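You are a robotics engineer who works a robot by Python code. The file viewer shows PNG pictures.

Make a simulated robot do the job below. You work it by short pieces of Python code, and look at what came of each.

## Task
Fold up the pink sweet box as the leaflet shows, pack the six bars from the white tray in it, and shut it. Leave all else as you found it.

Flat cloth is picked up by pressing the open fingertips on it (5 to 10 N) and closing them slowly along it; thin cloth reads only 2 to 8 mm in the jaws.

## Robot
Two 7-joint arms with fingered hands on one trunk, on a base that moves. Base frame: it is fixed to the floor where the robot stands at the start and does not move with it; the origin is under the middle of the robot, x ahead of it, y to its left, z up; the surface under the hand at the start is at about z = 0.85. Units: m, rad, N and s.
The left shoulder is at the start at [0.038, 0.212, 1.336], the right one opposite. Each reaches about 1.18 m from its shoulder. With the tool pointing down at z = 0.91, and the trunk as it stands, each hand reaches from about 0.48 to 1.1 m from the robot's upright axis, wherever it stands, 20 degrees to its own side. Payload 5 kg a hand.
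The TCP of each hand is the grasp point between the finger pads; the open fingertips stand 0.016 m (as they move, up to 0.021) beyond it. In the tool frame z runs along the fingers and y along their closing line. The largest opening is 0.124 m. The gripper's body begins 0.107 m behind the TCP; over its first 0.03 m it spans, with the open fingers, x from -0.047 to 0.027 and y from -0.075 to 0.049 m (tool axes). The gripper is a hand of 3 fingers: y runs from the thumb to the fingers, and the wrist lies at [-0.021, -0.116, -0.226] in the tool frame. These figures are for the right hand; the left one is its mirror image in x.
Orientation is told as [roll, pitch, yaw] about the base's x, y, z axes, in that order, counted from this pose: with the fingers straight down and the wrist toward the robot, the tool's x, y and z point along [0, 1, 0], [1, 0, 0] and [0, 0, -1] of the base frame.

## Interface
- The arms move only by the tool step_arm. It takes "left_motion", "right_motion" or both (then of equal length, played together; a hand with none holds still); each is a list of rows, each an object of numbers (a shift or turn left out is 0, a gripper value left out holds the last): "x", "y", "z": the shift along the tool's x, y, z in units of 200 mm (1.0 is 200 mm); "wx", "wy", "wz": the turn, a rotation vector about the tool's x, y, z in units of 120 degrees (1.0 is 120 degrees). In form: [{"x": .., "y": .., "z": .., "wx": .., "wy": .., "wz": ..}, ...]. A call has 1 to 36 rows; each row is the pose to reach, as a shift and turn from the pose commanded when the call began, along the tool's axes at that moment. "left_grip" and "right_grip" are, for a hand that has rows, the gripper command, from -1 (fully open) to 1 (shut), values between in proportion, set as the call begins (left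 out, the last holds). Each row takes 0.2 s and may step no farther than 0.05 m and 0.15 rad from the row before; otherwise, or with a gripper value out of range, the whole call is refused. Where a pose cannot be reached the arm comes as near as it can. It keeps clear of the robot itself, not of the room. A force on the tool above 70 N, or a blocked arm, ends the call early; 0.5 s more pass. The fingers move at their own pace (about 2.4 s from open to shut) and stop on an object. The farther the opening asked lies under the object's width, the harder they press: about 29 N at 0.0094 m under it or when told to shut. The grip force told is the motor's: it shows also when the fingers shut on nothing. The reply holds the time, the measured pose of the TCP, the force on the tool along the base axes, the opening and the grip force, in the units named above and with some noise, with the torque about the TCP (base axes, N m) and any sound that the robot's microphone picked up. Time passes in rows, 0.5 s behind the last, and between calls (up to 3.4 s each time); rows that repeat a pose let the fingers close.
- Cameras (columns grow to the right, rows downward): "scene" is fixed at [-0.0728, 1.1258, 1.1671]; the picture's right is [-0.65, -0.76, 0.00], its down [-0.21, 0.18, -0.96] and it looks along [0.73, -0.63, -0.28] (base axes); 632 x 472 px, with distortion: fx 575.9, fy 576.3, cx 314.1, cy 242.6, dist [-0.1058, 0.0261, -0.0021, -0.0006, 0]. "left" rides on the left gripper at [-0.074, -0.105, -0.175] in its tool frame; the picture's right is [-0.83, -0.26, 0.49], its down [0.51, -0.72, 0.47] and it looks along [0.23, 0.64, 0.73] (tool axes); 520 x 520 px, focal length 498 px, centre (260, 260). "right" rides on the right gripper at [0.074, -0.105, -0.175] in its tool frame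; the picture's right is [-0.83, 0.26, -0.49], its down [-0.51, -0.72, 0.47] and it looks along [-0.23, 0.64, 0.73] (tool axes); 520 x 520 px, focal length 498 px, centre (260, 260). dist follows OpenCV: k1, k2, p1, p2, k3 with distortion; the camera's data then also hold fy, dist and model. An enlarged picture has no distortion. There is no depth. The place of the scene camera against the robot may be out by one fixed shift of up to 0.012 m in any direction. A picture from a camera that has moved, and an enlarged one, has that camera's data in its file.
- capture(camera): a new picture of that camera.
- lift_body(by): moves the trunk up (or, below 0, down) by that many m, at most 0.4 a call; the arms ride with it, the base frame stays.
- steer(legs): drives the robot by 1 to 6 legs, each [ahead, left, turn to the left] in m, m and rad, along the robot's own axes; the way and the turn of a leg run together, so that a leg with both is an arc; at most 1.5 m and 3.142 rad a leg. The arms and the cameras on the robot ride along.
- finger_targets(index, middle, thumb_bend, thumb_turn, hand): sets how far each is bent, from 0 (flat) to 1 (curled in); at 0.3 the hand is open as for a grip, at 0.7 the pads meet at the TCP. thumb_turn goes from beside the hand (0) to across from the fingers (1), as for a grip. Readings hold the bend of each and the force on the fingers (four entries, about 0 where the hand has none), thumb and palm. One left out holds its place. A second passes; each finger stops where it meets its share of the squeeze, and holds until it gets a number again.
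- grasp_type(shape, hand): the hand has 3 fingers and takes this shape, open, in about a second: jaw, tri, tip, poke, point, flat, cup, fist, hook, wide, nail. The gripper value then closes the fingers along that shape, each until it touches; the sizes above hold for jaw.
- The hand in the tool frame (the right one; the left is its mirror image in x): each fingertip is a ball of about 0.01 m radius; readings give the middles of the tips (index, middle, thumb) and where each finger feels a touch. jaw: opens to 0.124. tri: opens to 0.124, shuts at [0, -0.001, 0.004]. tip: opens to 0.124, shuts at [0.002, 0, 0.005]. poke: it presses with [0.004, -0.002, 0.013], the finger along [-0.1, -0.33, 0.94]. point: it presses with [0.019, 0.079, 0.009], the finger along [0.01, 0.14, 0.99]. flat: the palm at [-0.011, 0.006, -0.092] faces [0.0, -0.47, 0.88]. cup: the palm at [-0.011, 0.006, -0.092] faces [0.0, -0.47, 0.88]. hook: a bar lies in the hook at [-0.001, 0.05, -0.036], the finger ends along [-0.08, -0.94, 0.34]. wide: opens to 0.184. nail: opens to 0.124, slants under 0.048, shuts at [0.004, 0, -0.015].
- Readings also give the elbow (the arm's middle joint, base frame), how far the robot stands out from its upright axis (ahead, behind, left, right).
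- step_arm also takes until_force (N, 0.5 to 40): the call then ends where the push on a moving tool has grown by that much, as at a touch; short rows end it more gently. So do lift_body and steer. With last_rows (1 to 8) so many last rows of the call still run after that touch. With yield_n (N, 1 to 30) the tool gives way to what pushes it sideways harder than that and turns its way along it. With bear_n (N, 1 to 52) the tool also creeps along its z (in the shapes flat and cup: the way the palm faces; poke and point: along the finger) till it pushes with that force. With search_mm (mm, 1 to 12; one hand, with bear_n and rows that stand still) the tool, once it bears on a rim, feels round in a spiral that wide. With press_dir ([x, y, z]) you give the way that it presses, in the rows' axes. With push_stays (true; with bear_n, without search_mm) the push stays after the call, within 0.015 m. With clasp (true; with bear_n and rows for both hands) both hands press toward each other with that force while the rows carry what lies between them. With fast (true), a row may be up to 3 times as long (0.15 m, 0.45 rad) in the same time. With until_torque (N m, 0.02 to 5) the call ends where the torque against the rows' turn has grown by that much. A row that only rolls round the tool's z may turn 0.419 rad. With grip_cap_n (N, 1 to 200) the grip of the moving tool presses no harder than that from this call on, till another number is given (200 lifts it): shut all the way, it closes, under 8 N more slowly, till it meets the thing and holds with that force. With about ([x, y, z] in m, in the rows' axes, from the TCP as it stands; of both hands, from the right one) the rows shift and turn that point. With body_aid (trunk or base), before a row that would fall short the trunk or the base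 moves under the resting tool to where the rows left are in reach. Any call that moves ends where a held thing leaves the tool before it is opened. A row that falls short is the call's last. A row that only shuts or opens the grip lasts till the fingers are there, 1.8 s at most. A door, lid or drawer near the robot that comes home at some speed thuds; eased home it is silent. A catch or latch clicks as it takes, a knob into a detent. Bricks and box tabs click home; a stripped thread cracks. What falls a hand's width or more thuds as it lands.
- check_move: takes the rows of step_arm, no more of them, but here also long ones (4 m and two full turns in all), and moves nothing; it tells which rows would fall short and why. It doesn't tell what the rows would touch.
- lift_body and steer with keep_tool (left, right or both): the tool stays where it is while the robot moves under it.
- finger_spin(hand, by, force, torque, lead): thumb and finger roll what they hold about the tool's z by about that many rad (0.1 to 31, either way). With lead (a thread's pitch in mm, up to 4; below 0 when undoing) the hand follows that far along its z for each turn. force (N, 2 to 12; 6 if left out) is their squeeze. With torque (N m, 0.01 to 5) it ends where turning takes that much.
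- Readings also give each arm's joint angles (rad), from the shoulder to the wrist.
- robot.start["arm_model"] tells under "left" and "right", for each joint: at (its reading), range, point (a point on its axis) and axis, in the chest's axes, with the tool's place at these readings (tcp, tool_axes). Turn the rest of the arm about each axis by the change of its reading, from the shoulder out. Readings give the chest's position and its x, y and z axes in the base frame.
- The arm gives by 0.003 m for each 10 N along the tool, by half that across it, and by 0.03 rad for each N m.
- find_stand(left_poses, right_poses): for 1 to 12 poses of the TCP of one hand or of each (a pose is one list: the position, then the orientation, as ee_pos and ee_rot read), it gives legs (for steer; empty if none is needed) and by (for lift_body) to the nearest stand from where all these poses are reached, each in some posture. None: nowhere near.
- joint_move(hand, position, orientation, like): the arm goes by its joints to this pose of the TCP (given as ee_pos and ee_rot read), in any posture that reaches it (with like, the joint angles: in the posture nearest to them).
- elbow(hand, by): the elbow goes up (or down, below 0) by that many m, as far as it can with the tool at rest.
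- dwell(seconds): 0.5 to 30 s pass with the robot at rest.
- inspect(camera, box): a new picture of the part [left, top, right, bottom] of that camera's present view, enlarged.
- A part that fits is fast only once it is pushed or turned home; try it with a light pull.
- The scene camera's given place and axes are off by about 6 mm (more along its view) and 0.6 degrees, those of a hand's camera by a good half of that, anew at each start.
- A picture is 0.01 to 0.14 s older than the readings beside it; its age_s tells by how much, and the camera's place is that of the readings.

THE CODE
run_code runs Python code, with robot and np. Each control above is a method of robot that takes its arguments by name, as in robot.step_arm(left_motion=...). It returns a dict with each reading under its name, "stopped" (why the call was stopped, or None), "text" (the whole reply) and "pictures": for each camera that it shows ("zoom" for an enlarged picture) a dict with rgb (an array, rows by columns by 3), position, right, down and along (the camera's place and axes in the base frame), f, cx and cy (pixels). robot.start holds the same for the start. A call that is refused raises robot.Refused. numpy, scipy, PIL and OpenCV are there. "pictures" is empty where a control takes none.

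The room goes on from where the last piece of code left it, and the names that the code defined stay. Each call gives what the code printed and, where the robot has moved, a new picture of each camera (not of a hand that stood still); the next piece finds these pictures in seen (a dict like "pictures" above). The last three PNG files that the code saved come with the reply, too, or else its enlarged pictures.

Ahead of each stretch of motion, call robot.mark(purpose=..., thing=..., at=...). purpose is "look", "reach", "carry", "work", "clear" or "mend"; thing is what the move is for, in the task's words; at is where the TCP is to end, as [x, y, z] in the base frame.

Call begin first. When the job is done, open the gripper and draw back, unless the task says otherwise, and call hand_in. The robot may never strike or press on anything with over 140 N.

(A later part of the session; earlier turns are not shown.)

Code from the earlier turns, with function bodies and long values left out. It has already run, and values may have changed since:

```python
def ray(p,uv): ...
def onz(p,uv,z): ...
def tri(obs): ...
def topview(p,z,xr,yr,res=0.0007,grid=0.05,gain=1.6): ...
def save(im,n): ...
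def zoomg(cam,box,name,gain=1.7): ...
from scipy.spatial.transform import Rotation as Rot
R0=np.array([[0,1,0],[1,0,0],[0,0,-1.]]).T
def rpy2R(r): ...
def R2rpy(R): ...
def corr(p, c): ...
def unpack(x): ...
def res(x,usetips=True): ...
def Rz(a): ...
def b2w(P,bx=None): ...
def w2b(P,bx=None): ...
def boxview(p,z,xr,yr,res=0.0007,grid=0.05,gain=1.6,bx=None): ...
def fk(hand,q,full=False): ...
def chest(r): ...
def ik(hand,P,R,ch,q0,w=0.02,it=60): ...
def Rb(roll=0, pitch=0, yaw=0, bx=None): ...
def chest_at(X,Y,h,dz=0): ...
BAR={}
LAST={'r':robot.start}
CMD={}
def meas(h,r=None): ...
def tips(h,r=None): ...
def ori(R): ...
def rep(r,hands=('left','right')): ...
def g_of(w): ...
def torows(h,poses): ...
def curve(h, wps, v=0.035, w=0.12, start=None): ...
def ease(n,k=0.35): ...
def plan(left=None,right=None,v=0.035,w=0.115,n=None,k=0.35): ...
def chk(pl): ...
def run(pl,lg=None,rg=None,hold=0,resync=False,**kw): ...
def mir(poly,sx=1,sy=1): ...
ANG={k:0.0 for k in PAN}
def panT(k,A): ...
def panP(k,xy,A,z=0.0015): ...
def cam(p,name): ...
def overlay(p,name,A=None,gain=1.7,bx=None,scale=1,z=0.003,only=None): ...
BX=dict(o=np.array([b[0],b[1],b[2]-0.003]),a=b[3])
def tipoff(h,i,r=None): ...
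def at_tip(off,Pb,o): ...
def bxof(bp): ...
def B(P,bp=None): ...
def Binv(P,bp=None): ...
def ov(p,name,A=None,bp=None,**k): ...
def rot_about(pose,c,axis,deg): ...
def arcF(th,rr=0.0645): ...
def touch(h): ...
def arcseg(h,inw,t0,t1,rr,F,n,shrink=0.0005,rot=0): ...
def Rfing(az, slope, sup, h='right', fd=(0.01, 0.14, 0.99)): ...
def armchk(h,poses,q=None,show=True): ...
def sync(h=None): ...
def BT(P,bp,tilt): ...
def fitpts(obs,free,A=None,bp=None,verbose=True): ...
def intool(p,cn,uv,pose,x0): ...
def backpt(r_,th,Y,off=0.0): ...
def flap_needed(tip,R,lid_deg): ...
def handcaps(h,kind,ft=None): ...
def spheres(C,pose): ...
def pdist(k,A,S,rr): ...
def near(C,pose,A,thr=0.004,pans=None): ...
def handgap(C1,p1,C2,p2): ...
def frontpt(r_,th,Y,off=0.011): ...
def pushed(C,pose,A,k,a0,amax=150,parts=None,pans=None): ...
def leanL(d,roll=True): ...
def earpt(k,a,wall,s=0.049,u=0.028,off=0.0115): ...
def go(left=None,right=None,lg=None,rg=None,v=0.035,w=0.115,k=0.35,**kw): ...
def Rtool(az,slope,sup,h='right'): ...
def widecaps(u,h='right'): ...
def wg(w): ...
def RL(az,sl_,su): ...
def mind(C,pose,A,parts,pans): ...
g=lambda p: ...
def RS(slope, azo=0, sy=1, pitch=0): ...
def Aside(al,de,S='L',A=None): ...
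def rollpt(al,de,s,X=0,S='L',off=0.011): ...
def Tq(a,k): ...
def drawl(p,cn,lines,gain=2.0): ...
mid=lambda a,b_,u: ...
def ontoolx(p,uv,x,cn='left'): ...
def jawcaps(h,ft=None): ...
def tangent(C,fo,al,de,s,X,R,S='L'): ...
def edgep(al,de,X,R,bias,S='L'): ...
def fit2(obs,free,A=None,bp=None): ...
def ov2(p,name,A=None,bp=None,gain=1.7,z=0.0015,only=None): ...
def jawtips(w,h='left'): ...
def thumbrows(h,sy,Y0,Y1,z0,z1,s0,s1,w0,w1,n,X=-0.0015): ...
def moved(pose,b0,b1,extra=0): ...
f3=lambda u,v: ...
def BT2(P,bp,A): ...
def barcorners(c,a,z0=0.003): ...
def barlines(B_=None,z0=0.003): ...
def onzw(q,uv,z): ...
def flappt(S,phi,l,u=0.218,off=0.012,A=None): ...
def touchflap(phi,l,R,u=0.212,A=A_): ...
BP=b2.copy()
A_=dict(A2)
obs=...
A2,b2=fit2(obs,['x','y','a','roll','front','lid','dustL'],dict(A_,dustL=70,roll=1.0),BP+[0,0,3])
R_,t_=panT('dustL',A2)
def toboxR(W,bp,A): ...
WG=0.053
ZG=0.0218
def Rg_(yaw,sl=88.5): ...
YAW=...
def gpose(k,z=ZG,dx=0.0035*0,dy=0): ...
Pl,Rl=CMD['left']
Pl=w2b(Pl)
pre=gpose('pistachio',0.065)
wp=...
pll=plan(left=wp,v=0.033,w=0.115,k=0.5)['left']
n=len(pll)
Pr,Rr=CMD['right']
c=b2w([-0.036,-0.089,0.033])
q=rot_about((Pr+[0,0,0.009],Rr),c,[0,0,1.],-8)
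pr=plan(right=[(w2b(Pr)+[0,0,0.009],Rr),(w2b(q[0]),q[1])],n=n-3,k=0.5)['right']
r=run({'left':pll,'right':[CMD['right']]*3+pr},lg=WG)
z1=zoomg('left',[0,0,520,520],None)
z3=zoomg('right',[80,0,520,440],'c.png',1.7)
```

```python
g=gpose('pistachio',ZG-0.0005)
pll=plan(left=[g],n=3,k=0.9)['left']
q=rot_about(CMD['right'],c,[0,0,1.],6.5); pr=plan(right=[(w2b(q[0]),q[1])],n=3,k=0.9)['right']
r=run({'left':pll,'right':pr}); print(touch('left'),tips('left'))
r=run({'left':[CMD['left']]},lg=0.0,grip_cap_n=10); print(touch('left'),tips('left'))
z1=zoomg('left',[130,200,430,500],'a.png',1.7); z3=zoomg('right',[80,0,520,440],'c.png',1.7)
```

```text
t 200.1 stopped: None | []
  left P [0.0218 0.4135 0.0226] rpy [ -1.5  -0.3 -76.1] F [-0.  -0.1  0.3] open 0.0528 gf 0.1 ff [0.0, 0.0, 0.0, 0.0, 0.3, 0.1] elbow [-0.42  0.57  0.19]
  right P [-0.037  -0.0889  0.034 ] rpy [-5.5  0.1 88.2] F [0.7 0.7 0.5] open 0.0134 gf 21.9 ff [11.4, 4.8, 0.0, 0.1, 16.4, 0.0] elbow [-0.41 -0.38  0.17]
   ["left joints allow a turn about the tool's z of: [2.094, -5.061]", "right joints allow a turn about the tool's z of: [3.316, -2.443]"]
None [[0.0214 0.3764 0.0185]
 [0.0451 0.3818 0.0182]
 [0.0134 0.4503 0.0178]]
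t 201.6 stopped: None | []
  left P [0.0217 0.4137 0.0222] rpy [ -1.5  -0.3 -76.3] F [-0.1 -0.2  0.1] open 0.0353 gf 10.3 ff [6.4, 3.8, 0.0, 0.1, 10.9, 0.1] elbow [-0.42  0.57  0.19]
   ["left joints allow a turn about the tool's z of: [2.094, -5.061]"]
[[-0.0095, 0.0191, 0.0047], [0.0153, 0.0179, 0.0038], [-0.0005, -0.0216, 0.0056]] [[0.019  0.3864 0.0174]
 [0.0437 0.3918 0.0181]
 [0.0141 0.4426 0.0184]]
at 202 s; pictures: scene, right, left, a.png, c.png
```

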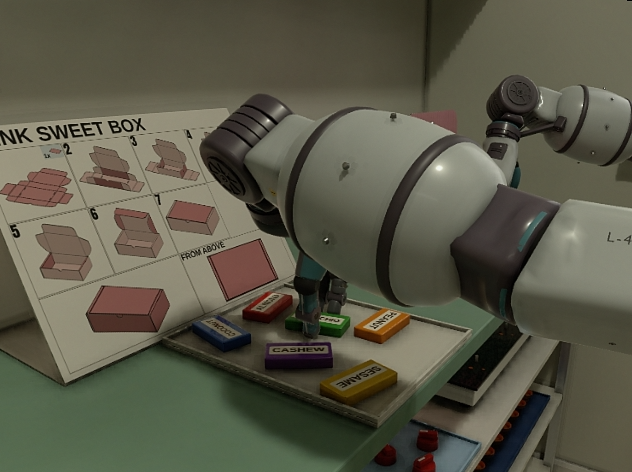

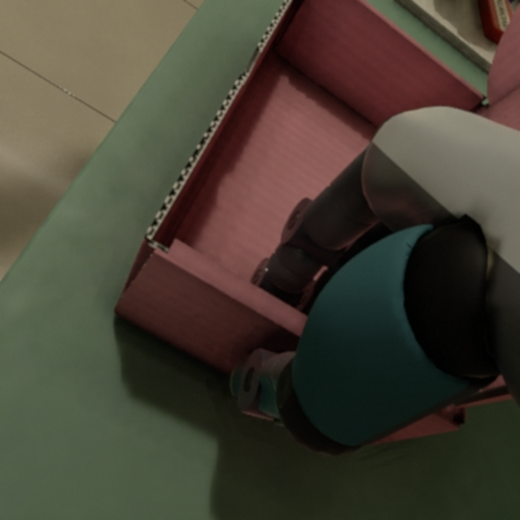

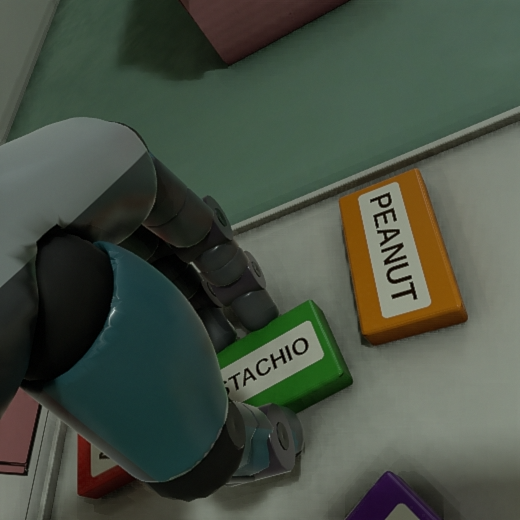

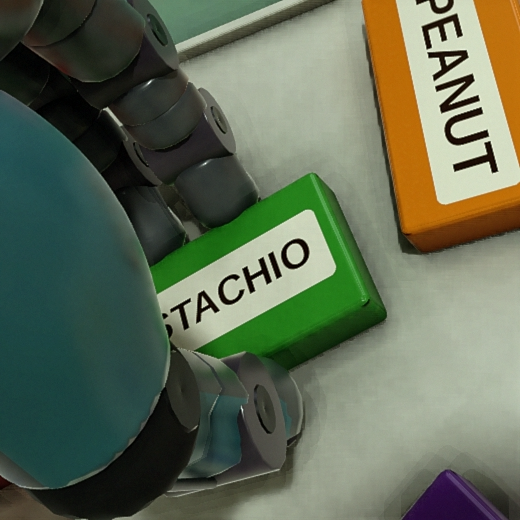

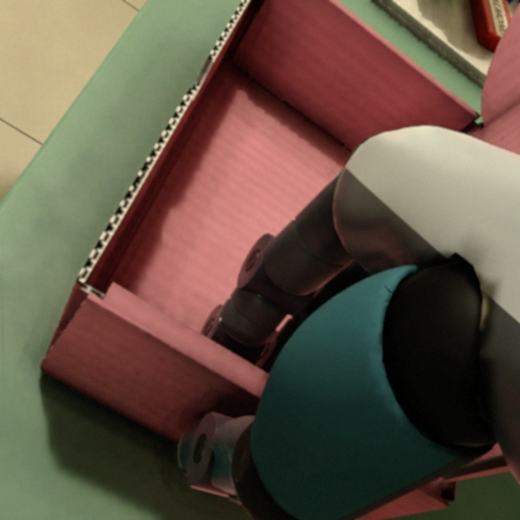

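```python
z1=zoomg('left',[150,0,380,100],None); save(np.clip(z1['rgb']*1.9,0,255).astype(np.uint8),'a.png')
obs=[(z3,'right','sideR',(-0.0707,-0.116),0.0,(42,369)),(z3,'right','sideR',(-0.0707,-0.179),0.0,(89,298)),(z3,'right','front',(-0.1325,-0.1128),0.0015,(83,281)),(z3,'right','base',(-0.066,0.1075),0.003,(231,60)),(z3,'right','sideL',(0.0707,0.179),0.003,(478,119)),(z3,'right','back',(0.1325,-0.1128),0.0,(455,500))]
pL=robot.capture(camera='left')['pictures']['left']; obs.append((pL,'left','sideL',(0.0707,0.116),0.0,(226,65)))
ANG.update(front=84,back=84,lid=-7,dustL=38,dustR=62); ANG.pop('roll',None)
A2,b2=fit2(obs,['x','y','a'],ANG,np.array([-0.034,0.027,-1])); BP=b2.copy(); ya=BP[2]
def cornerR(S,A,gam=32):
    sy=1 if S=='L' else -1; g=np.radians(gam); R_,t_=panT('lid',A)
    M=np.array([[-sy,0,0],[0,-sy*np.sin(g),-np.cos(g)],[0,-sy*np.cos(g),np.sin(g)]]).T
    return Rz(BX['a'])@Rz(np.radians(BP[2]))@R_@M
def corner(S,A,phi,w=0.035,gam=32,l=0.032,u=0.22,off=0.0115):
    h='left' if S=='L' else 'right'
    return at_tip(jawtips(w,h)[2],B(flappt(S,phi,l,u,off,A)),cornerR(S,A,gam))
eyb=B((0,1,0))-B((0,0,0))
sb=corner('R',ANG,55); sb=(sb[0]-0.05*eyb,sb[1])
for th in(-7,30,60):
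    A=dict(ANG,lid=th,dustL=97,dustR=97)
    for S,h in(('R','right'),('L','left')):
        p=corner(S,A,97); print(th,S,near(jawcaps(h,jawtips(0.035,h)),p,A,0.01)); armchk(h,[p],q=LAST['r'][h+'_joint angles'])
Pr,Rr=CMD['right']; Pr=w2b(Pr)
wr=[(Pr+[0,0,0.012],Rr),(Pr+[-0.006,-0.004,0.062],mid(Rr,sb[1],0.05)),(Pr+[0.01,-0.075,0.095],mid(Rr,sb[1],0.4)),(sb[0]+[-0.02,-0.02,0],mid(Rr,sb[1],0.8)),sb]
pr=plan(right=wr,v=0.033,w=0.12,k=0.4)['right']; print(len(pr)); CR=jawcaps('right',jawtips(0.035,'right'))
for p in pr: print(near(CR,(w2b(p[0]),p[1]),ANG,0.012),end=' ')
armchk('right',wr)
```

```text
fit {'x': -28.8, 'y': 30.5, 'a': -1.8} res mm [-0.3 -1.   0.7  0.1  0.2 -1.  -1.3  0.3  1.3  0.8  1.6  0.3  2.7 -0.6]
-7 R ['index-lid 3', 'middle-lid 2', 'thumb-dustR -0']
right [ 0.057 -0.072  0.151] err 0.000 0.000 marg 0.50 [ 0.93  0.35 -0.19  0.98  1.94 -1.5   0.26] elbow [-0.38 -0.29  0.15] wrist [ 0.06 -0.32  0.13]
-7 L ['index-lid 3', 'middle-lid 2', 'thumb-dustL -1']
left [0.063 0.127 0.151] err 0.000 0.000 marg 0.56 [ 0.95  0.24 -0.25  0.98  1.89 -1.45  0.27] elbow [-0.36  0.4   0.14] wrist [0.09 0.38 0.13]
30 R ['index-lid 3', 'middle-lid 2', 'thumb-dustR -0']
right [ 0.002 -0.07   0.142] err 0.000 0.000 marg 0.53 [ 0.81  0.37 -0.14  1.17  1.98 -1.48 -0.31] elbow [-0.42 -0.3   0.12] wrist [ 0.02 -0.32  0.13]
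30 L ['index-lid 3', 'middle-lid 2', 'thumb-dustL -1']
left [0.008 0.129 0.142] err 0.000 0.000 marg 0.59 [ 0.84  0.27 -0.22  1.18  1.93 -1.42 -0.3 ] elbow [-0.4   0.41  0.11] wrist [0.04 0.38 0.13]
60 R ['index-lid 3', 'middle-lid 2', 'thumb-dustR -0']
right [-0.031 -0.069  0.11 ] err 0.000 0.000 marg 0.51 [ 0.73  0.37 -0.12  1.26  2.02 -1.49 -0.83] elbow [-0.45 -0.3   0.1 ] wrist [-0.01 -0.32  0.12]
60 L ['index-lid 3', 'middle-lid 2', 'thumb-dustL -1']
left [-0.025  0.13   0.11 ] err 0.000 0.000 marg 0.57 [ 0.76  0.28 -0.2   1.27  1.97 -1.43 -0.82] elbow [-0.43  0.42  0.09] wrist [0.01 0.38 0.12]
18
['index-feR 10', 'index-innerR 7', 'middle-beR 9', 'middle-innerR 6'] ['index-stripR 12', 'index-innerR 12', 'middle-stripR 10', 'middle-innerR 10'] [] [] ['middle-dustR 8'] ['middle-dustR -8'] ['index-dustR 11', 'middle-dustR -5'] ['index-dustR 11', 'middle-dustR 9'] [] [] [] [] [] [] [] [] [] [] right [-0.038 -0.088  0.047] err 0.000 0.000 marg 0.68 [ 1.12  0.73 -0.92  1.61  1.48 -1.33 -0.91] elbow [-0.38 -0.43  0.25] wrist [-0.02 -0.18  0.28]
right [-0.044 -0.092  0.097] err 0.000 0.000 marg 0.70 [ 1.25  0.8  -1.04  1.62  1.65 -1.31 -0.82] elbow [-0.37 -0.45  0.3 ] wrist [-0.01 -0.2   0.33]
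right [-0.028 -0.163  0.13 ] err 0.000 0.000 marg 0.47 [ 1.2   0.76 -0.86  1.22  2.03 -1.54 -0.64] elbow [-0.37 -0.44  0.28] wrist [ 0.06 -0.35  0.28]
right [ 0.047 -0.162  0.148] err 0.000 0.000 marg 0.31 [ 1.15  0.49 -0.47  0.73  2.05 -1.7  -0.18] elbow [-0.33 -0.35  0.23] wrist [ 0.1  -0.41  0.18]
right [ 0.067 -0.142  0.148] err 0.000 0.000 marg 0.40 [ 1.01  0.4  -0.2   0.8   1.98 -1.6   0.17] elbow [-0.36 -0.31  0.18] wrist [ 0.08 -0.4   0.12]
at 202 s; pictures: a.png
```

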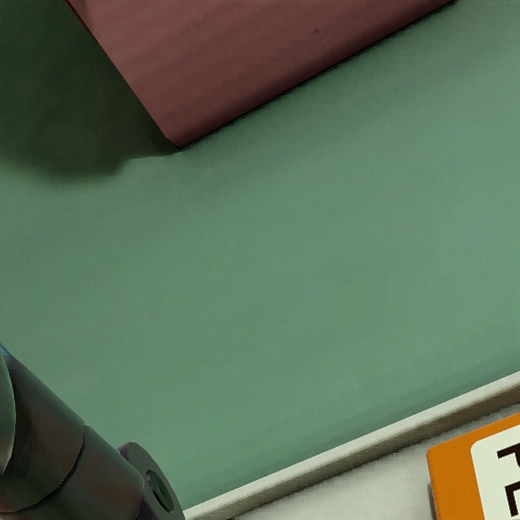

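```python
wr=[(Pr+[0,0,0.012],Rr),(Pr+[-0.01,-0.004,0.062],mid(Rr,sb[1],0.04)),(Pr+[-0.015,-0.095,0.09],mid(Rr,sb[1],0.38)),(sb[0]+[-0.03,-0.04,0],mid(Rr,sb[1],0.8)),sb]
pr=[CMD['right']]+plan(right=wr,v=0.036,w=0.125,k=0.4)['right']; print(len(pr))
print([x for x in(near(CR,(w2b(p[0]),p[1]),ANG,0.008) for p in pr[3:]) if x])
SLOT={'L':0.037,'R':-0.029}; ZP=0.0196
def ppose(side,z):
    R=Rg_(-90+BP[2]); return (w2b(b2w(B((-0.002,SLOT[side],z)))+R@np.array([-0.002,0.001,0])),R)
Pl,Rl=CMD['left']; Pl=w2b(Pl); hv=ppose('L',0.10)
wl=[(Pl+[0,0,0.035],Rl),(np.array([-0.02,0.30,0.105]),mid(Rl,hv[1],0.6)),(hv[0]+[0,0.07,0.008],hv[1]),hv]
pll=plan(left=wl,n=len(pr)-1,k=0.8)['left']; pll=[CMD['left']]+pll
CB=jawcaps('left')
for a,b_ in zip(pll,pr):
    g=handgap(CB,(w2b(a[0]),a[1]),CR,(w2b(b_[0]),b_[1])); nn=near(CB,(w2b(a[0]),a[1]),ANG,0.02,pans=['lid','dustL','tuck','stripL'])
    if g[0]<0.06 or nn: print(g,nn)
robot.mark(purpose='carry',thing='pistachio bar',at=list(b2w(ppose('L',ZP)[0])))
r=run({'left':pll,'right':pr},rg=wg(0.035)); print(touch('left'))
z1=zoomg('left',[0,0,520,520],None); save(ov2(z1,'left',ANG),'a.png'); z3=zoomg('right',[0,0,520,520],None); save(ov2(z3,'right',ANG),'b.png')
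```

```text
19
[]
(0.363, 'index-middle') ['index-table 7', 'middle-table 8', 'thumb-table 7']
(0.364, 'index-middle') ['index-table 15', 'middle-table 16', 'thumb-table 15']
t 206.9 stopped: None | []
  left P [-0.0343  0.0678  0.1001] rpy [ -1.5   0.2 -91.7] F [-0.4  0.2 -0.5] open 0.0346 gf 10.1 ff [6.5, 3.9, 0.0, 0.0, 10.5, 0.0] elbow [-0.35  0.43  0.17]
  right P [ 0.0674 -0.1445  0.1468] rpy [ 59.8 103.6  90.7] F [-0.3 -0.3  0.1] open 0.0358 gf 0.0 ff [0.0, 0.1, 0.0, 0.1, 0.1, 0.0] elbow [-0.36 -0.32  0.18]
   ["left joints allow a turn about the tool's z of: [2.443, -2.793]", "right joints allow a turn about the tool's z of: [1.396, -0.698]"]
[[-0.0091, 0.0177, 0.0048], [0.016, 0.0194, 0.0053], [-0.0005, -0.0219, 0.0039]]
at 207 s; pictures: scene, right, left, a.png, b.png
```

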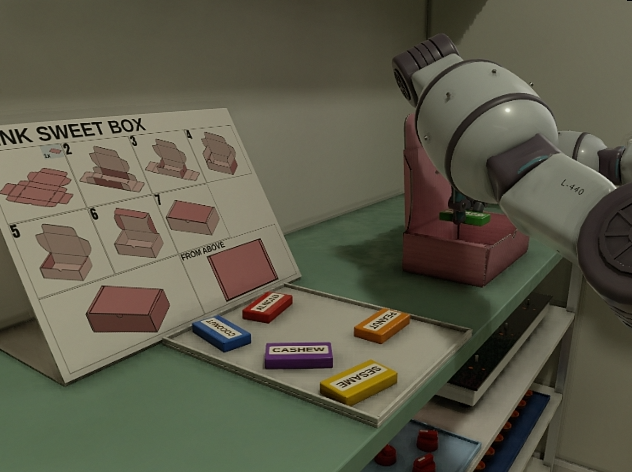

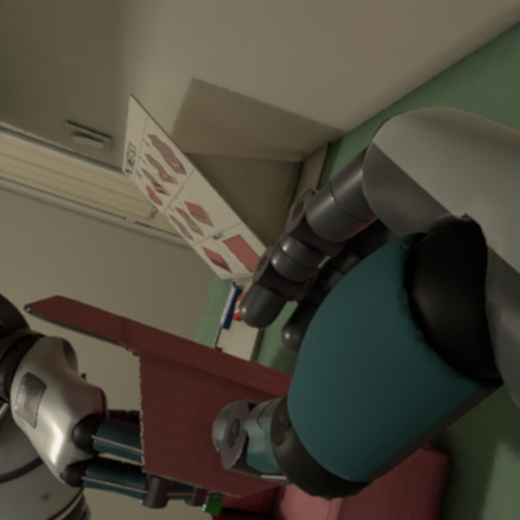

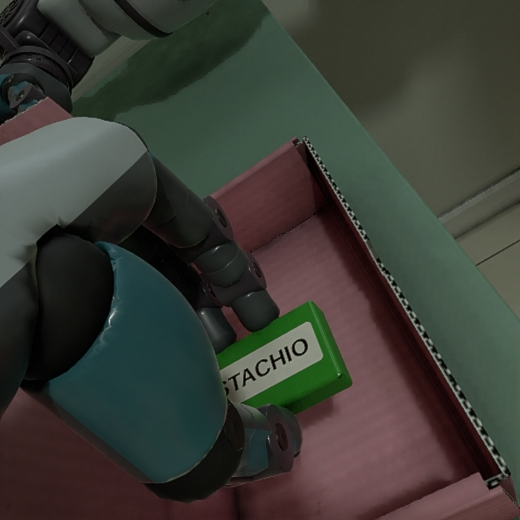

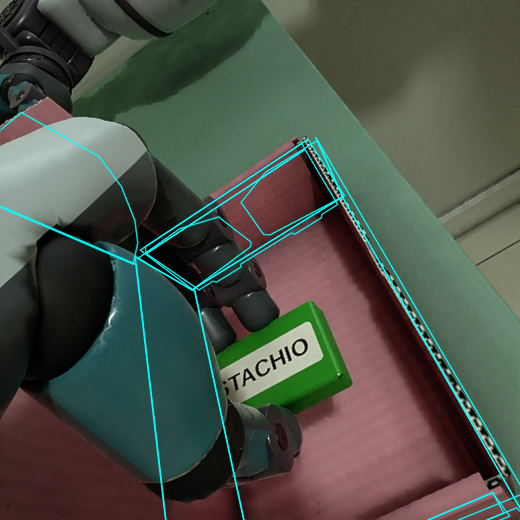

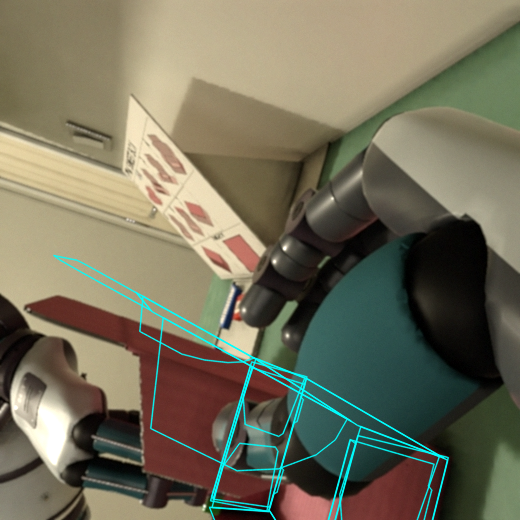

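```python
za=zoomg('left',[260,110,380,230],'a.png',1.9); zb=zoomg('left',[420,420,520,520],'b.png',1.9); ps=zoomg('scene',[380,90,560,300],'c.png',1.7)
```

```text
at 207 s; pictures: a.png, b.png, c.png
```

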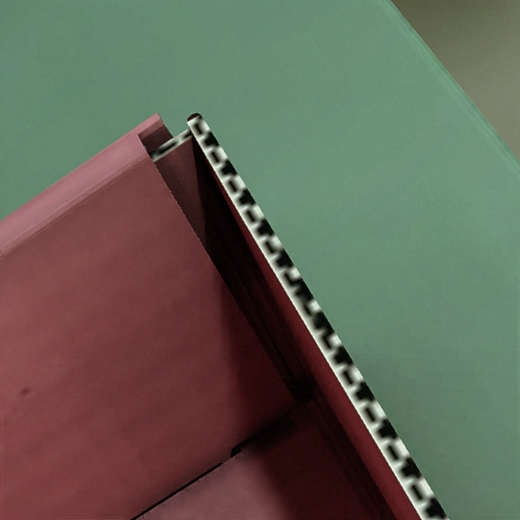

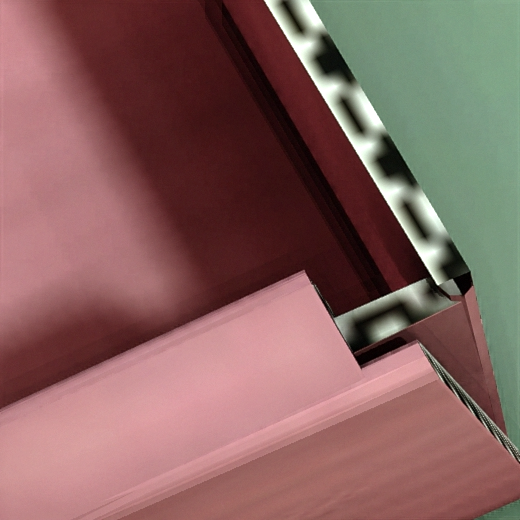

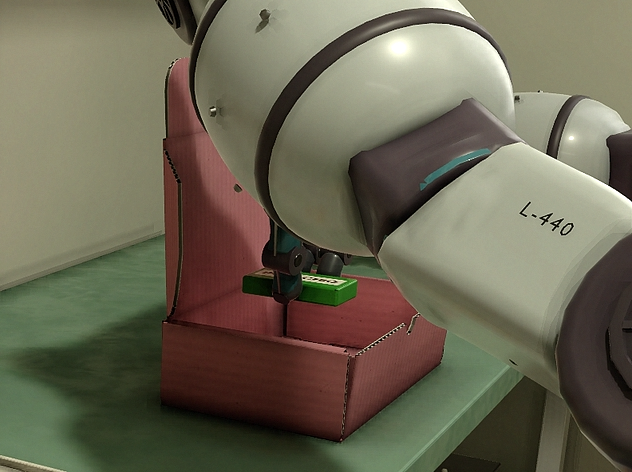

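```python
obs=[(za,'left','sideR',(-0.0707,-0.179),0.0015,(159,116)),(za,'left','front',(-0.1325,-0.1128),0.0015,(195,120)),(za,'left','innerR',(-0.0634,-0.246),0.0,(300,402)),(zb,'left','sideL',(-0.0707,0.179),0.0015,(421,345)),(zb,'left','front',(-0.1325,0.1128),0.0015,(457,281)),
(ps,'scene','sideL',(-0.0707,0.116),0.0,(340,440)),(ps,'scene','sideL',(0.0707,0.116),0.0,(162,402)),(ps,'scene','sideL',(0.0707,0.179),0.0,(163,324)),(ps,'scene','sideL',(-0.0707,0.179),0.0,(348,356)),(ps,'scene','front',(-0.069,-0.1128),0.0,(442,359)),
(ps,'scene','dustL',(0.2414,0.158),0.0015,(179,181)),(ps,'scene','dustL',(0.26,0.104),0.0015,(166,150)),(ps,'scene','tuck',(0.321,0.095),0.0015,(170,67)),(z3,'right','dustR',(0.2414,-0.158),0.0015,(143,472)),(z3,'right','dustR',(0.26,-0.104),0.0,(139,352)),(z3,'right','tuck',(0.326,0.082),0.0015,(26,307))]
A2,b2=fit2(obs,['x','y','a','front','lid','dustL','dustR'],ANG); BP=b2.copy(); ya=BP[2]; ANG.update({k:A2[k] for k in('front','lid','dustL','dustR')})
CO=jawcaps('left',jawtips(0.047))
CO['palm']=[(np.array(a),np.array(b_),0.02) for a,b_ in(((-0.007,0.029,-0.115),(-0.005,-0.055,-0.15)),((0.027,0.029,-0.115),(0.027,-0.055,-0.15)))]
for s in 'LR':
    for z in(ZP,ZP+0.013,ZP+0.026,0.07): print(s,z,near(CO,ppose(s,z),ANG,0.015,pans=['lid','tuck','dustL','dustR','innerL','innerR','stripL','stripR','front','back']))
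```

```text
fit {'x': -26.4, 'y': 24.3, 'a': -0.9, 'front': 85.0, 'lid': 4.1, 'dustL': 36.5, 'dustR': 78.6} res mm [ 1.1 -0.  -0.3 -1.3  0.2 -0.3  0.6  0.2 -0.3 -0.3  0.4  1.1 -1.7  0.8 -0.  -0.6 -0.2 -0.7 -1.   3.4  0.   2.6  1.  -0.6  3.  -2.7  2.  -0.7  3.7  0.8 25.5
 -7.3]
L 0.0196 ['index-table 6', 'middle-table 5', 'thumb-innerL 1', 'thumb-stripL 1', 'thumb-table 5', 'wrist-dustL 13']
L 0.0326 ['thumb-innerL 10', 'thumb-stripL 10']
L 0.0456 ['thumb-innerL 14']
L 0.07 []
R 0.0196 ['index-innerR 9', 'index-stripR 12', 'index-table 6', 'middle-innerR 2', 'middle-stripR 7', 'middle-table 5', 'thumb-table 5']
R 0.0326 ['index-innerR 9', 'index-stripR 10', 'middle-innerR 2', 'middle-stripR 3']
R 0.0456 ['index-innerR 14', 'index-stripR 15', 'middle-innerR 5', 'middle-stripR 6']
R 0.07 []
at 207 s; pictures: none, as the robot has not moved
```

```python
SLOT={'L':0.035,'R':-0.028}
r=run(plan(left=[ppose('L',0.06),ppose('L',ZP)],v=0.022,k=0.9)); print(touch('left'),Binv(tips('left')))
z1=zoomg('left',[100,100,520,520],None); save(ov2(z1,'left',ANG,only=['front','innerL','innerR']),'a.png')
```

```text
t 208.0 stopped: None | []
  left P [-0.0302  0.0595  0.0206] rpy [ -1.5   0.2 -90.8] F [-0.5  0.6  0. ] open 0.0346 gf 9.9 ff [5.7, 4.0, 0.0, 0.0, 11.0, 0.0] elbow [-0.36  0.42  0.14]
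   ["left joints allow a turn about the tool's z of: [2.443, -2.967]"]
[[-0.0081, 0.0174, 0.0043], [0.0153, 0.0176, 0.004], [0.0001, -0.0231, 0.005]] [[-0.0121  0.0096  0.0162]
 [ 0.0118  0.0086  0.0165]
 [-0.0043  0.0655  0.0148]]
at 208 s; pictures: scene, left, a.png
```

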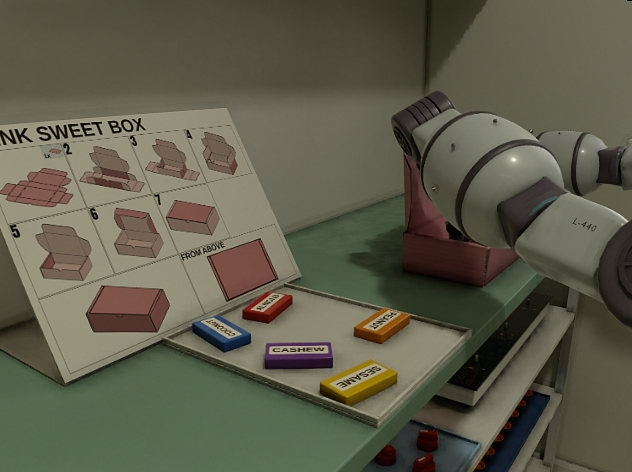

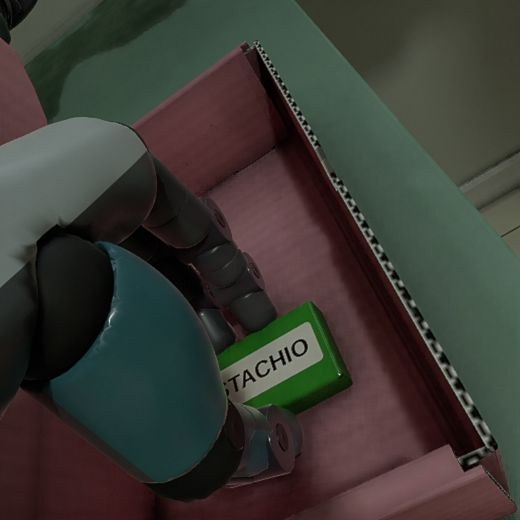

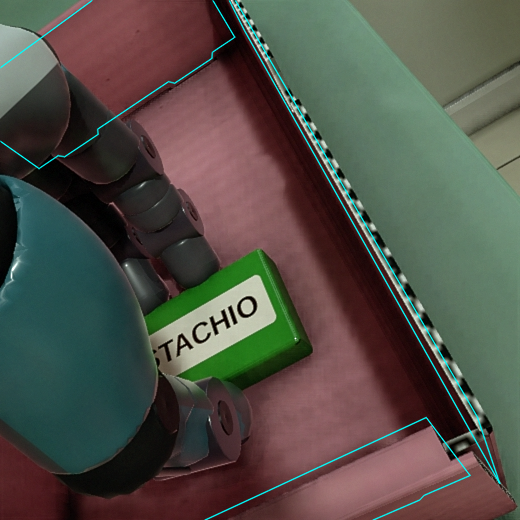

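```python
WO=0.047
LEAF=lambda S,rr: np.where(S[:,1]>0.24-rr,((0.16+0.555*S[:,2])-S[:,0])*0.875-rr,9).min()
def pathchk(pl,C,thr=0.008,pans=('lid','tuck','dustL','dustR','stripL','stripR','front','back')):
    out={}
    for i,p in enumerate(pl):
        pp=(w2b(p[0]),p[1]); sp=spheres(C,pp)
        for n,(S,rr) in sp.items():
            for k in pans:
                d=pdist(k,ANG,S,rr)
                if d<thr: out[n+'-'+k]=min(out.get(n+'-'+k,(9,0)),(round(float(d),4),i))
            d=LEAF(B(S),rr)
            if d<0.02: out[n+'-leaf']=min(out.get(n+'-leaf',(9,0)),(round(float(d),4),i))
    return out
def via(Pa,Ra,Pb,Rb_):
    # waypoints from above the box (a) to above a bar (b)
    m1=np.array([Pa[0]-0.012,0.175,0.104]); m2=np.array([0.55*(Pa[0]-0.02)+0.45*Pb[0],0.175+0.55*(Pb[1]-0.175),0.10])
    return [(m1,mid(Ra,Rb_,0.2)),(m2,mid(Ra,Rb_,0.68))]
def togr(k,z=None):
    Pl,Rl=CMD['left']; Pl=w2b(Pl); g=gpose(k,ZG-0.0005); pre=gpose(k,0.055)
    return [(np.array([Pl[0],Pl[1],max(0.06,Pl[2]+0.025)]),Rl),(np.array([Pl[0]-0.002,Pl[1]+0.015,0.097]),Rl)]+via(Pl,Rl,*pre)+[pre]+([g] if z is None else [])
wl=togr('peanut',1); pl=plan(left=wl,v=0.038,w=0.13,k=0.55); print(len(pl['left']),pathchk(pl['left'],CO)); armchk('left',wl)
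pl['left']=[CMD['left']]+pl['left']
robot.mark(purpose='reach',thing='peanut bar',at=list(b2w(gpose('peanut')[0])))
r=run(pl,lg=WO)
INBOX={'pistachio':(B((-0.002,0.036,0))[:2],ya,0.003)}; del BAR['pistachio']
z1=zoomg('left',[0,0,520,520],None); save(drawl(z1,'left',barlines(),1.6),'a.png'); z3=zoomg('right',[0,260,520,520],'b.png',1.7)
ps=zoomg('scene',[380,90,560,300],None); save(ov2(ps,'scene',ANG,only=['sideL','front','lid','dustL','dustR','tuck']),'c.png')
```

```text
17 {'middle-dustL': (0.0075, 7)}
left [-0.03   0.058  0.06 ] err 0.000 0.000 marg 0.73 [ 1.15  0.47 -0.95  1.56  1.4  -1.28 -0.78] elbow [-0.32  0.48  0.22] wrist [-0.01  0.18  0.28]
left [-0.032  0.073  0.097] err 0.000 0.000 marg 0.78 [ 1.26  0.55 -1.05  1.6   1.51 -1.23 -0.74] elbow [-0.31  0.51  0.26] wrist [-0.01  0.19  0.32]
left [-0.042  0.175  0.104] err 0.000 0.000 marg 0.73 [ 1.2   0.78 -1.03  1.78  1.43 -1.09 -0.47] elbow [-0.37  0.61  0.28] wrist [-0.06  0.3   0.33]
left [-0.048  0.284  0.1  ] err 0.000 0.000 marg 0.51 [ 1.09  1.   -0.99  2.    0.92 -1.02  0.43] elbow [-0.45  0.68  0.3 ] wrist [-0.14  0.36  0.32]
left [-0.047  0.374  0.055] err 0.000 0.000 marg 0.51 [ 0.97  1.07 -0.97  2.01  0.61 -1.12  0.95] elbow [-0.49  0.7   0.3 ] wrist [-0.17  0.4   0.28]
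t 212.9 stopped: None | []
  left P [-0.0489  0.3736  0.0563] rpy [-0.  -1.7 -0.1] F [-0.3 -0.5 -0.2] open 0.047 gf 0.1 ff [0.0, 0.1, 0.0, 0.0, 0.1, 0.1] elbow [-0.55  0.56  0.11]
   ["left joints allow a turn about the tool's z of: [3.84, -2.094]"]
at 213 s; pictures: scene, left, a.png, b.png, c.png
```

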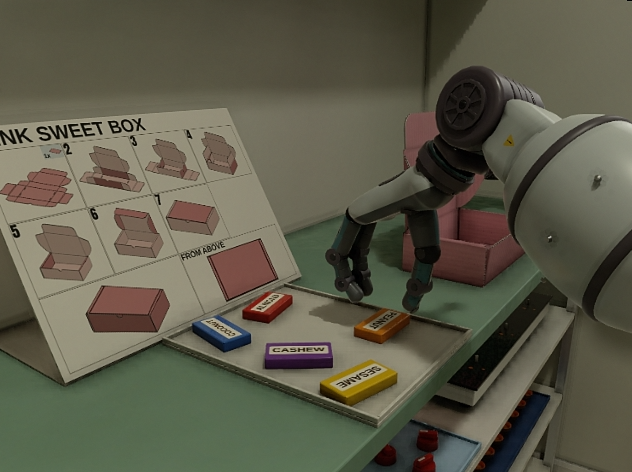

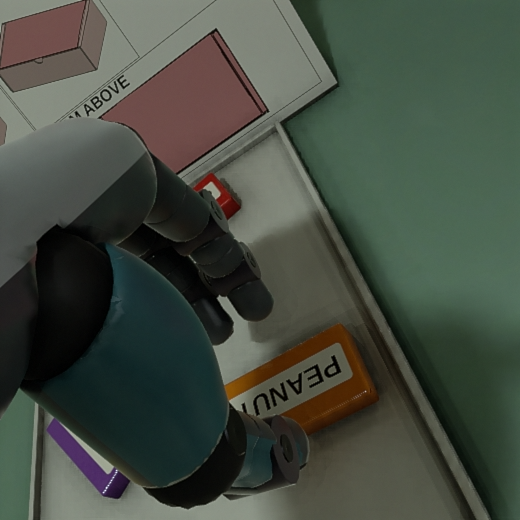

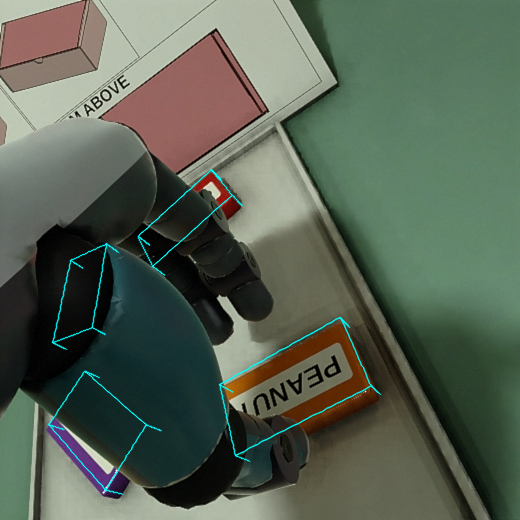

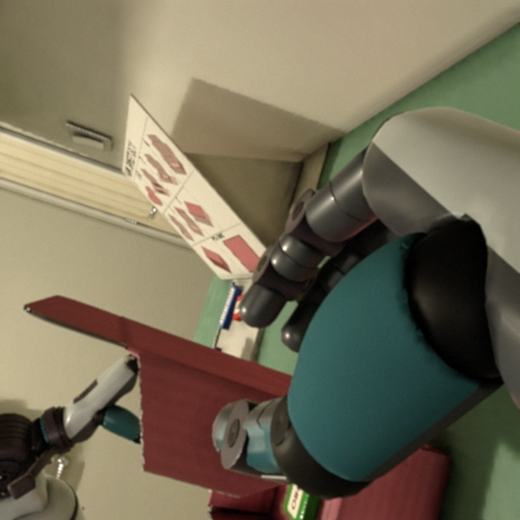

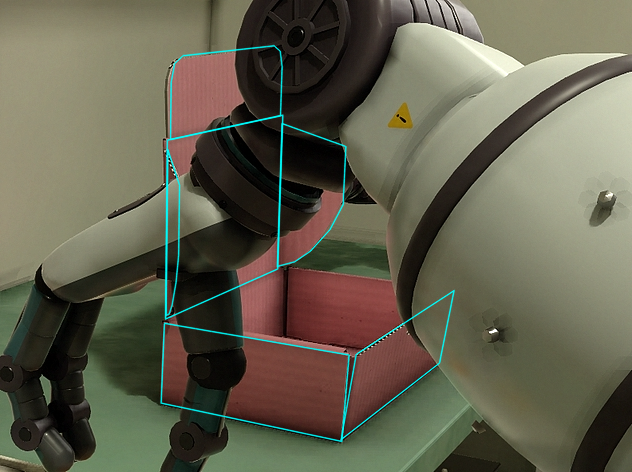

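```python
def toplace(side,z):
    Pl,Rl=CMD['left']; Pl=w2b(Pl); hv=ppose(side,0.097); pre=(np.array([Pl[0],Pl[1],0.055]),Rl)
    v_=via(hv[0]-[0.004,0,0],hv[1],*pre)
    return [pre,v_[1],v_[0],(hv[0]+[-0.002,0.017,0],hv[1]),ppose(side,max(0.062,z+0.025)),ppose(side,z+0.008),ppose(side,z)]
def carry(k,side,z):
    wl=toplace(side,z); pl=plan(left=wl,v=0.036,w=0.125,k=0.75); print(len(pl['left']),pathchk(pl['left'],CB))
    robot.mark(purpose='carry',thing=k+' bar',at=list(b2w(wl[-1][0])))
    r=run(pl); print(touch('left'),Binv(tips('left'))); return r
def grip():
    r=run({'left':[CMD['left']]},lg=0.0,grip_cap_n=10); print(touch('left'))
    return 0.031<r['left_opening']<0.040 and min(r['left_finger forces'][0]+r['left_finger forces'][1],r['left_finger forces'][4])>5
r=run(plan(left=[gpose('peanut',ZG-0.0008,dy=-0.0005)],n=3,k=0.9),lg=0.052); print(touch('left'))
if not touch('left') and grip():
    zg=w2b(meas('left')[0])[2]; r=carry('peanut','R',ZP)
z1=zoomg('left',[100,100,520,520],None); save(ov2(z1,'left',ANG,only=['front','innerL','innerR']),'a.png')
```

```text
t 213.8 stopped: None | []
  left P [-0.0485  0.3734  0.0222] rpy [ 0.1 -1.7 -0.2] F [0.  0.2 1.1] open 0.0505 gf 0.1 ff [0.0, 0.0, 0.0, 0.1, 0.9, 0.1] elbow [-0.56  0.55  0.1 ]
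   ["left joints allow a turn about the tool's z of: [3.84, -2.269]"]
[None, None, [-0.0049, -0.0415, 0.0158]]
at 214 s; pictures: scene, left, a.png
```

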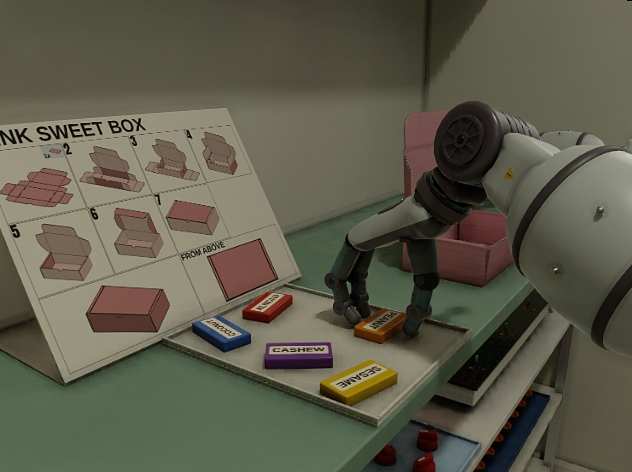

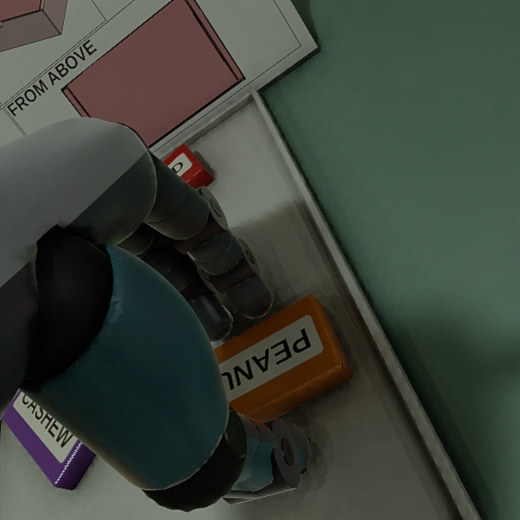

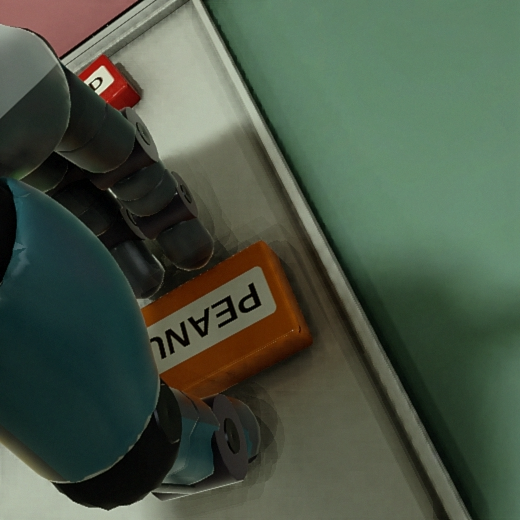

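```python
if grip(): r=carry('peanut','R',ZP)
z1=zoomg('left',[100,100,520,520],None); save(ov2(z1,'left',ANG,only=['front','innerL','innerR']),'a.png')
```

```text
t 215.3 stopped: None | []
  left P [-0.0485  0.3735  0.0223] rpy [ 0.1 -1.7 -0.2] F [ 0.6 -0.6 -0.7] open 0.0345 gf 9.8 ff [6.1, 4.0, 0.0, 0.0, 10.9, 0.0] elbow [-0.56  0.55  0.1 ]
   ["left joints allow a turn about the tool's z of: [3.84, -2.269]"]
[[-0.0077, 0.0195, 0.0049], [0.015, 0.0177, 0.0047], [-0.001, -0.0218, 0.0041]]
21 {}
t 219.9 stopped: None | []
  left P [-0.0311 -0.0049  0.0211] rpy [ -1.1   0.1 -90.8] F [ 0.4 -0.1  3.7] open 0.033 gf 10.0 ff [6.2, 4.1, 0.1, 0.1, 11.3, 0.1] elbow [-0.35  0.38  0.14]
   ["left joints allow a turn about the tool's z of: [2.443, -2.793]"]
[[-0.0092, 0.0189, 0.0045], [0.0144, 0.0184, 0.0051], [-0.0006, -0.0221, 0.0044]] [[-0.0118 -0.0551  0.0162]
 [ 0.0112 -0.0547  0.0175]
 [-0.0058  0.0003  0.0157]]
at 220 s; pictures: scene, left, a.png
```

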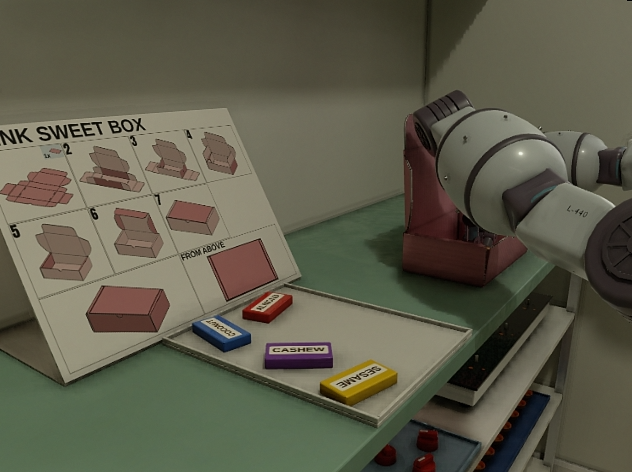

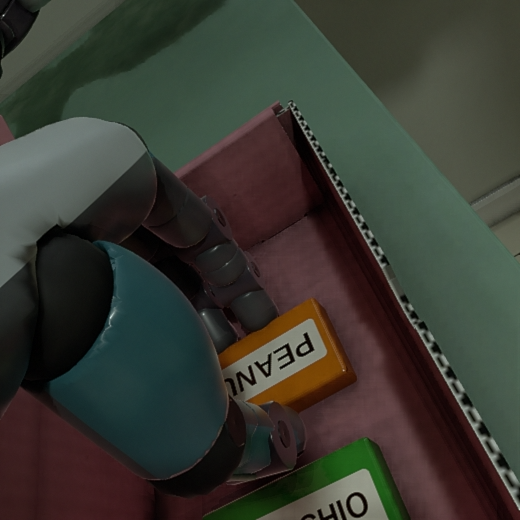

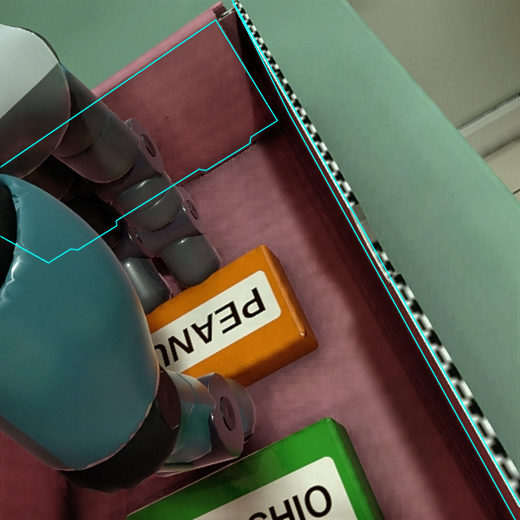

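```python
INBOX['peanut']=(B((-0.003,-0.027,0))[:2],ya,0.003); del BAR['peanut']
def gpose(k,z=ZG,dx=0,dy=0):
    R=Rg_(YAW[k]); P=np.array([*BAR[k][0],z])+[0.0015,0,0]; return (w2b(b2w(P)+R@np.array([-0.002+dx,dy+0.0005,0])),R)
def togr(k,z=None):
    Pl,Rl=CMD['left']; Pl=w2b(Pl); pre=gpose(k,0.052)
    return [(np.array([Pl[0],Pl[1],max(0.06,Pl[2]+0.025)]),Rl),(np.array([Pl[0]-0.003,Pl[1]+0.015,0.097]),Rl)]+via(Pl-[0.004,0,0],Rl,*pre)+[pre]+([gpose(k,ZG+0.006),gpose(k,ZG)] if z is None else [])
def fetch(k,z=None):
    wl=togr(k,z); pl=plan(left=wl,v=0.037,w=0.125,k=0.7); pc=pathchk(pl['left'],CO); print(len(pl['left']),pc)
    if any(v[0]<0.003 for v in pc.values()): return None
    pl['left']=[CMD['left']]+pl['left']
    robot.mark(purpose='reach',thing=k+' bar',at=list(b2w(gpose(k)[0])))
    r=run(pl,lg=WO); print(touch('left')); return r
r=fetch('cashew')
z1=zoomg('left',[130,200,430,500],'a.png',1.7)
if r and not r['stopped'] and r['left_force'][2]<2.5 and grip(): r=carry('cashew','L',ZP+0.0135)
z1=zoomg('left',[100,100,520,520],None); save(ov2(z1,'left',ANG,only=['front','innerL','innerR']),'b.png')
```

```text
19 {'middle-stripR': (0.0045, 0)}
t 225.8 stopped: None | []
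  left P [-0.0094  0.5006  0.0237] rpy [ -1.1  -0.6 -52.9] F [ 0.3 -0.3 -0.3] open 0.0476 gf 0.0 ff [0.0, 0.0, 0.0, 0.1, 0.1, 0.0] elbow [-0.5   0.63  0.18]
   ["left joints allow a turn about the tool's z of: [2.443, -4.712]"]
None
t 226.9 stopped: None | []
  left P [-0.0093  0.5007  0.0236] rpy [ -1.2  -0.7 -52.9] F [0.4 0.2 0.4] open 0.0369 gf 10.3 ff [5.1, 1.5, 0.0, 0.1, 6.7, 0.0] elbow [-0.5   0.63  0.18]
   ["left joints allow a turn about the tool's z of: [2.443, -4.712]"]
[[-0.0097, 0.0196, 0.0043], [0.0162, 0.0195, 0.0049], [-0.0001, -0.0203, 0.004]]
18 {}
t 231.0 stopped: None | []
  left P [-0.0306  0.0596  0.0347] rpy [ -1.4   0.  -91. ] F [ 1.3 -1.1  3.3] open 0.0368 gf 9.6 ff [6.7, 2.8, 0.0, 0.0, 9.0, 0.0] elbow [-0.36  0.43  0.15]
   ["left joints allow a turn about the tool's z of: [2.443, -2.967]"]
[[-0.0086, 0.0201, 0.005], [0.0148, 0.0203, 0.0053], [-0.0007, -0.0197, 0.0043]] [[-0.0131  0.0079  0.0306]
 [ 0.0099  0.0065  0.0316]
 [-0.0061  0.0632  0.0314]]
at 231 s; pictures: scene, left, a.png, b.png
```

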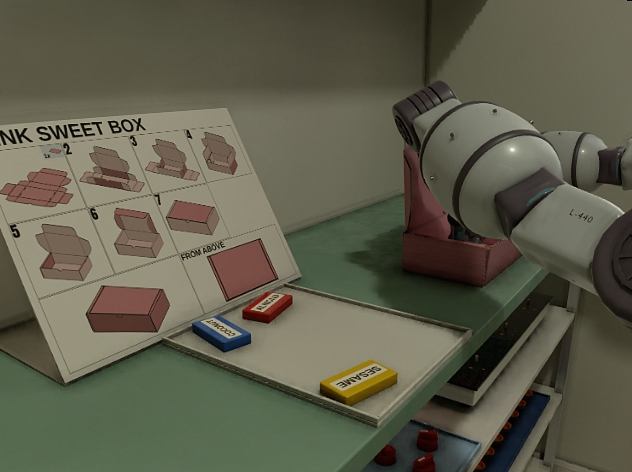

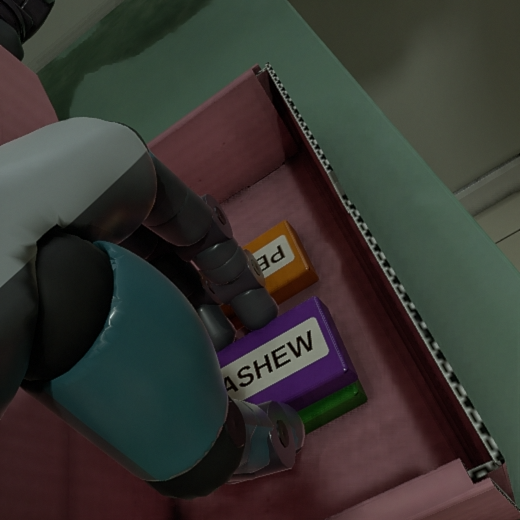

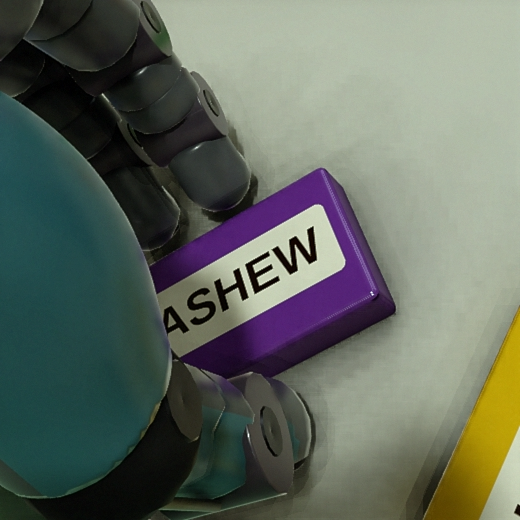

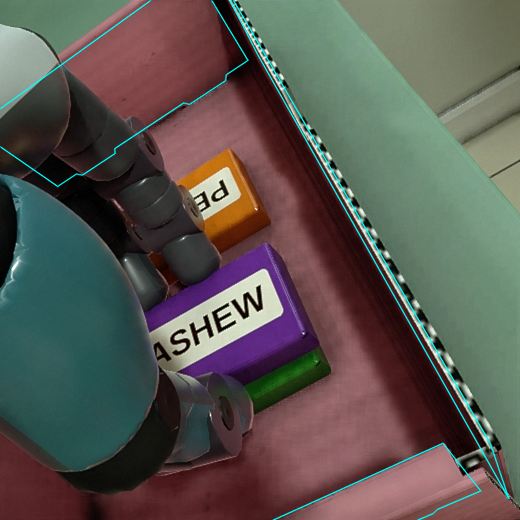

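```python
INBOX['cashew']=(B((-0.003,0.035,0))[:2],ya,0.016); del BAR['cashew']
OFF={'sesame':(0.005,0.0012)}
def gpose(k,z=ZG):
    dx,dy=OFF.get(k,(0,0)); R=Rg_(YAW[k]); P=np.array([*BAR[k][0],z])+[0.0015,0,0]; return (w2b(b2w(P)+R@np.array([-0.002+dx,dy+0.0005,0])),R)
DXH=0.0
def ppose(side,z):
    R=Rg_(-90+BP[2]); return (w2b(b2w(B((-0.002,SLOT[side],z)))+R@np.array([-0.002+DXH,0.001,0])),R)
r=fetch('sesame')
z1=zoomg('left',[130,220,430,520],'a.png',1.7); print(tips('left'))
```

```text
18 {}
t 236.0 stopped: None | []
  left P [-0.0932  0.5164  0.0245] rpy [ -0.5  -1.4 -14. ] F [0.  0.2 0.4] open 0.0463 gf 0.1 ff [0.0, 0.0, 0.1, 0.1, 0.1, 0.0] elbow [-0.64  0.64  0.15]
   ["left joints allow a turn about the tool's z of: [3.316, -4.363]"]
None
[[-0.0634  0.4993  0.0204]
 [-0.0571  0.5234  0.0214]
 [-0.1262  0.5242  0.0199]]
at 236 s; pictures: scene, left, a.png
```

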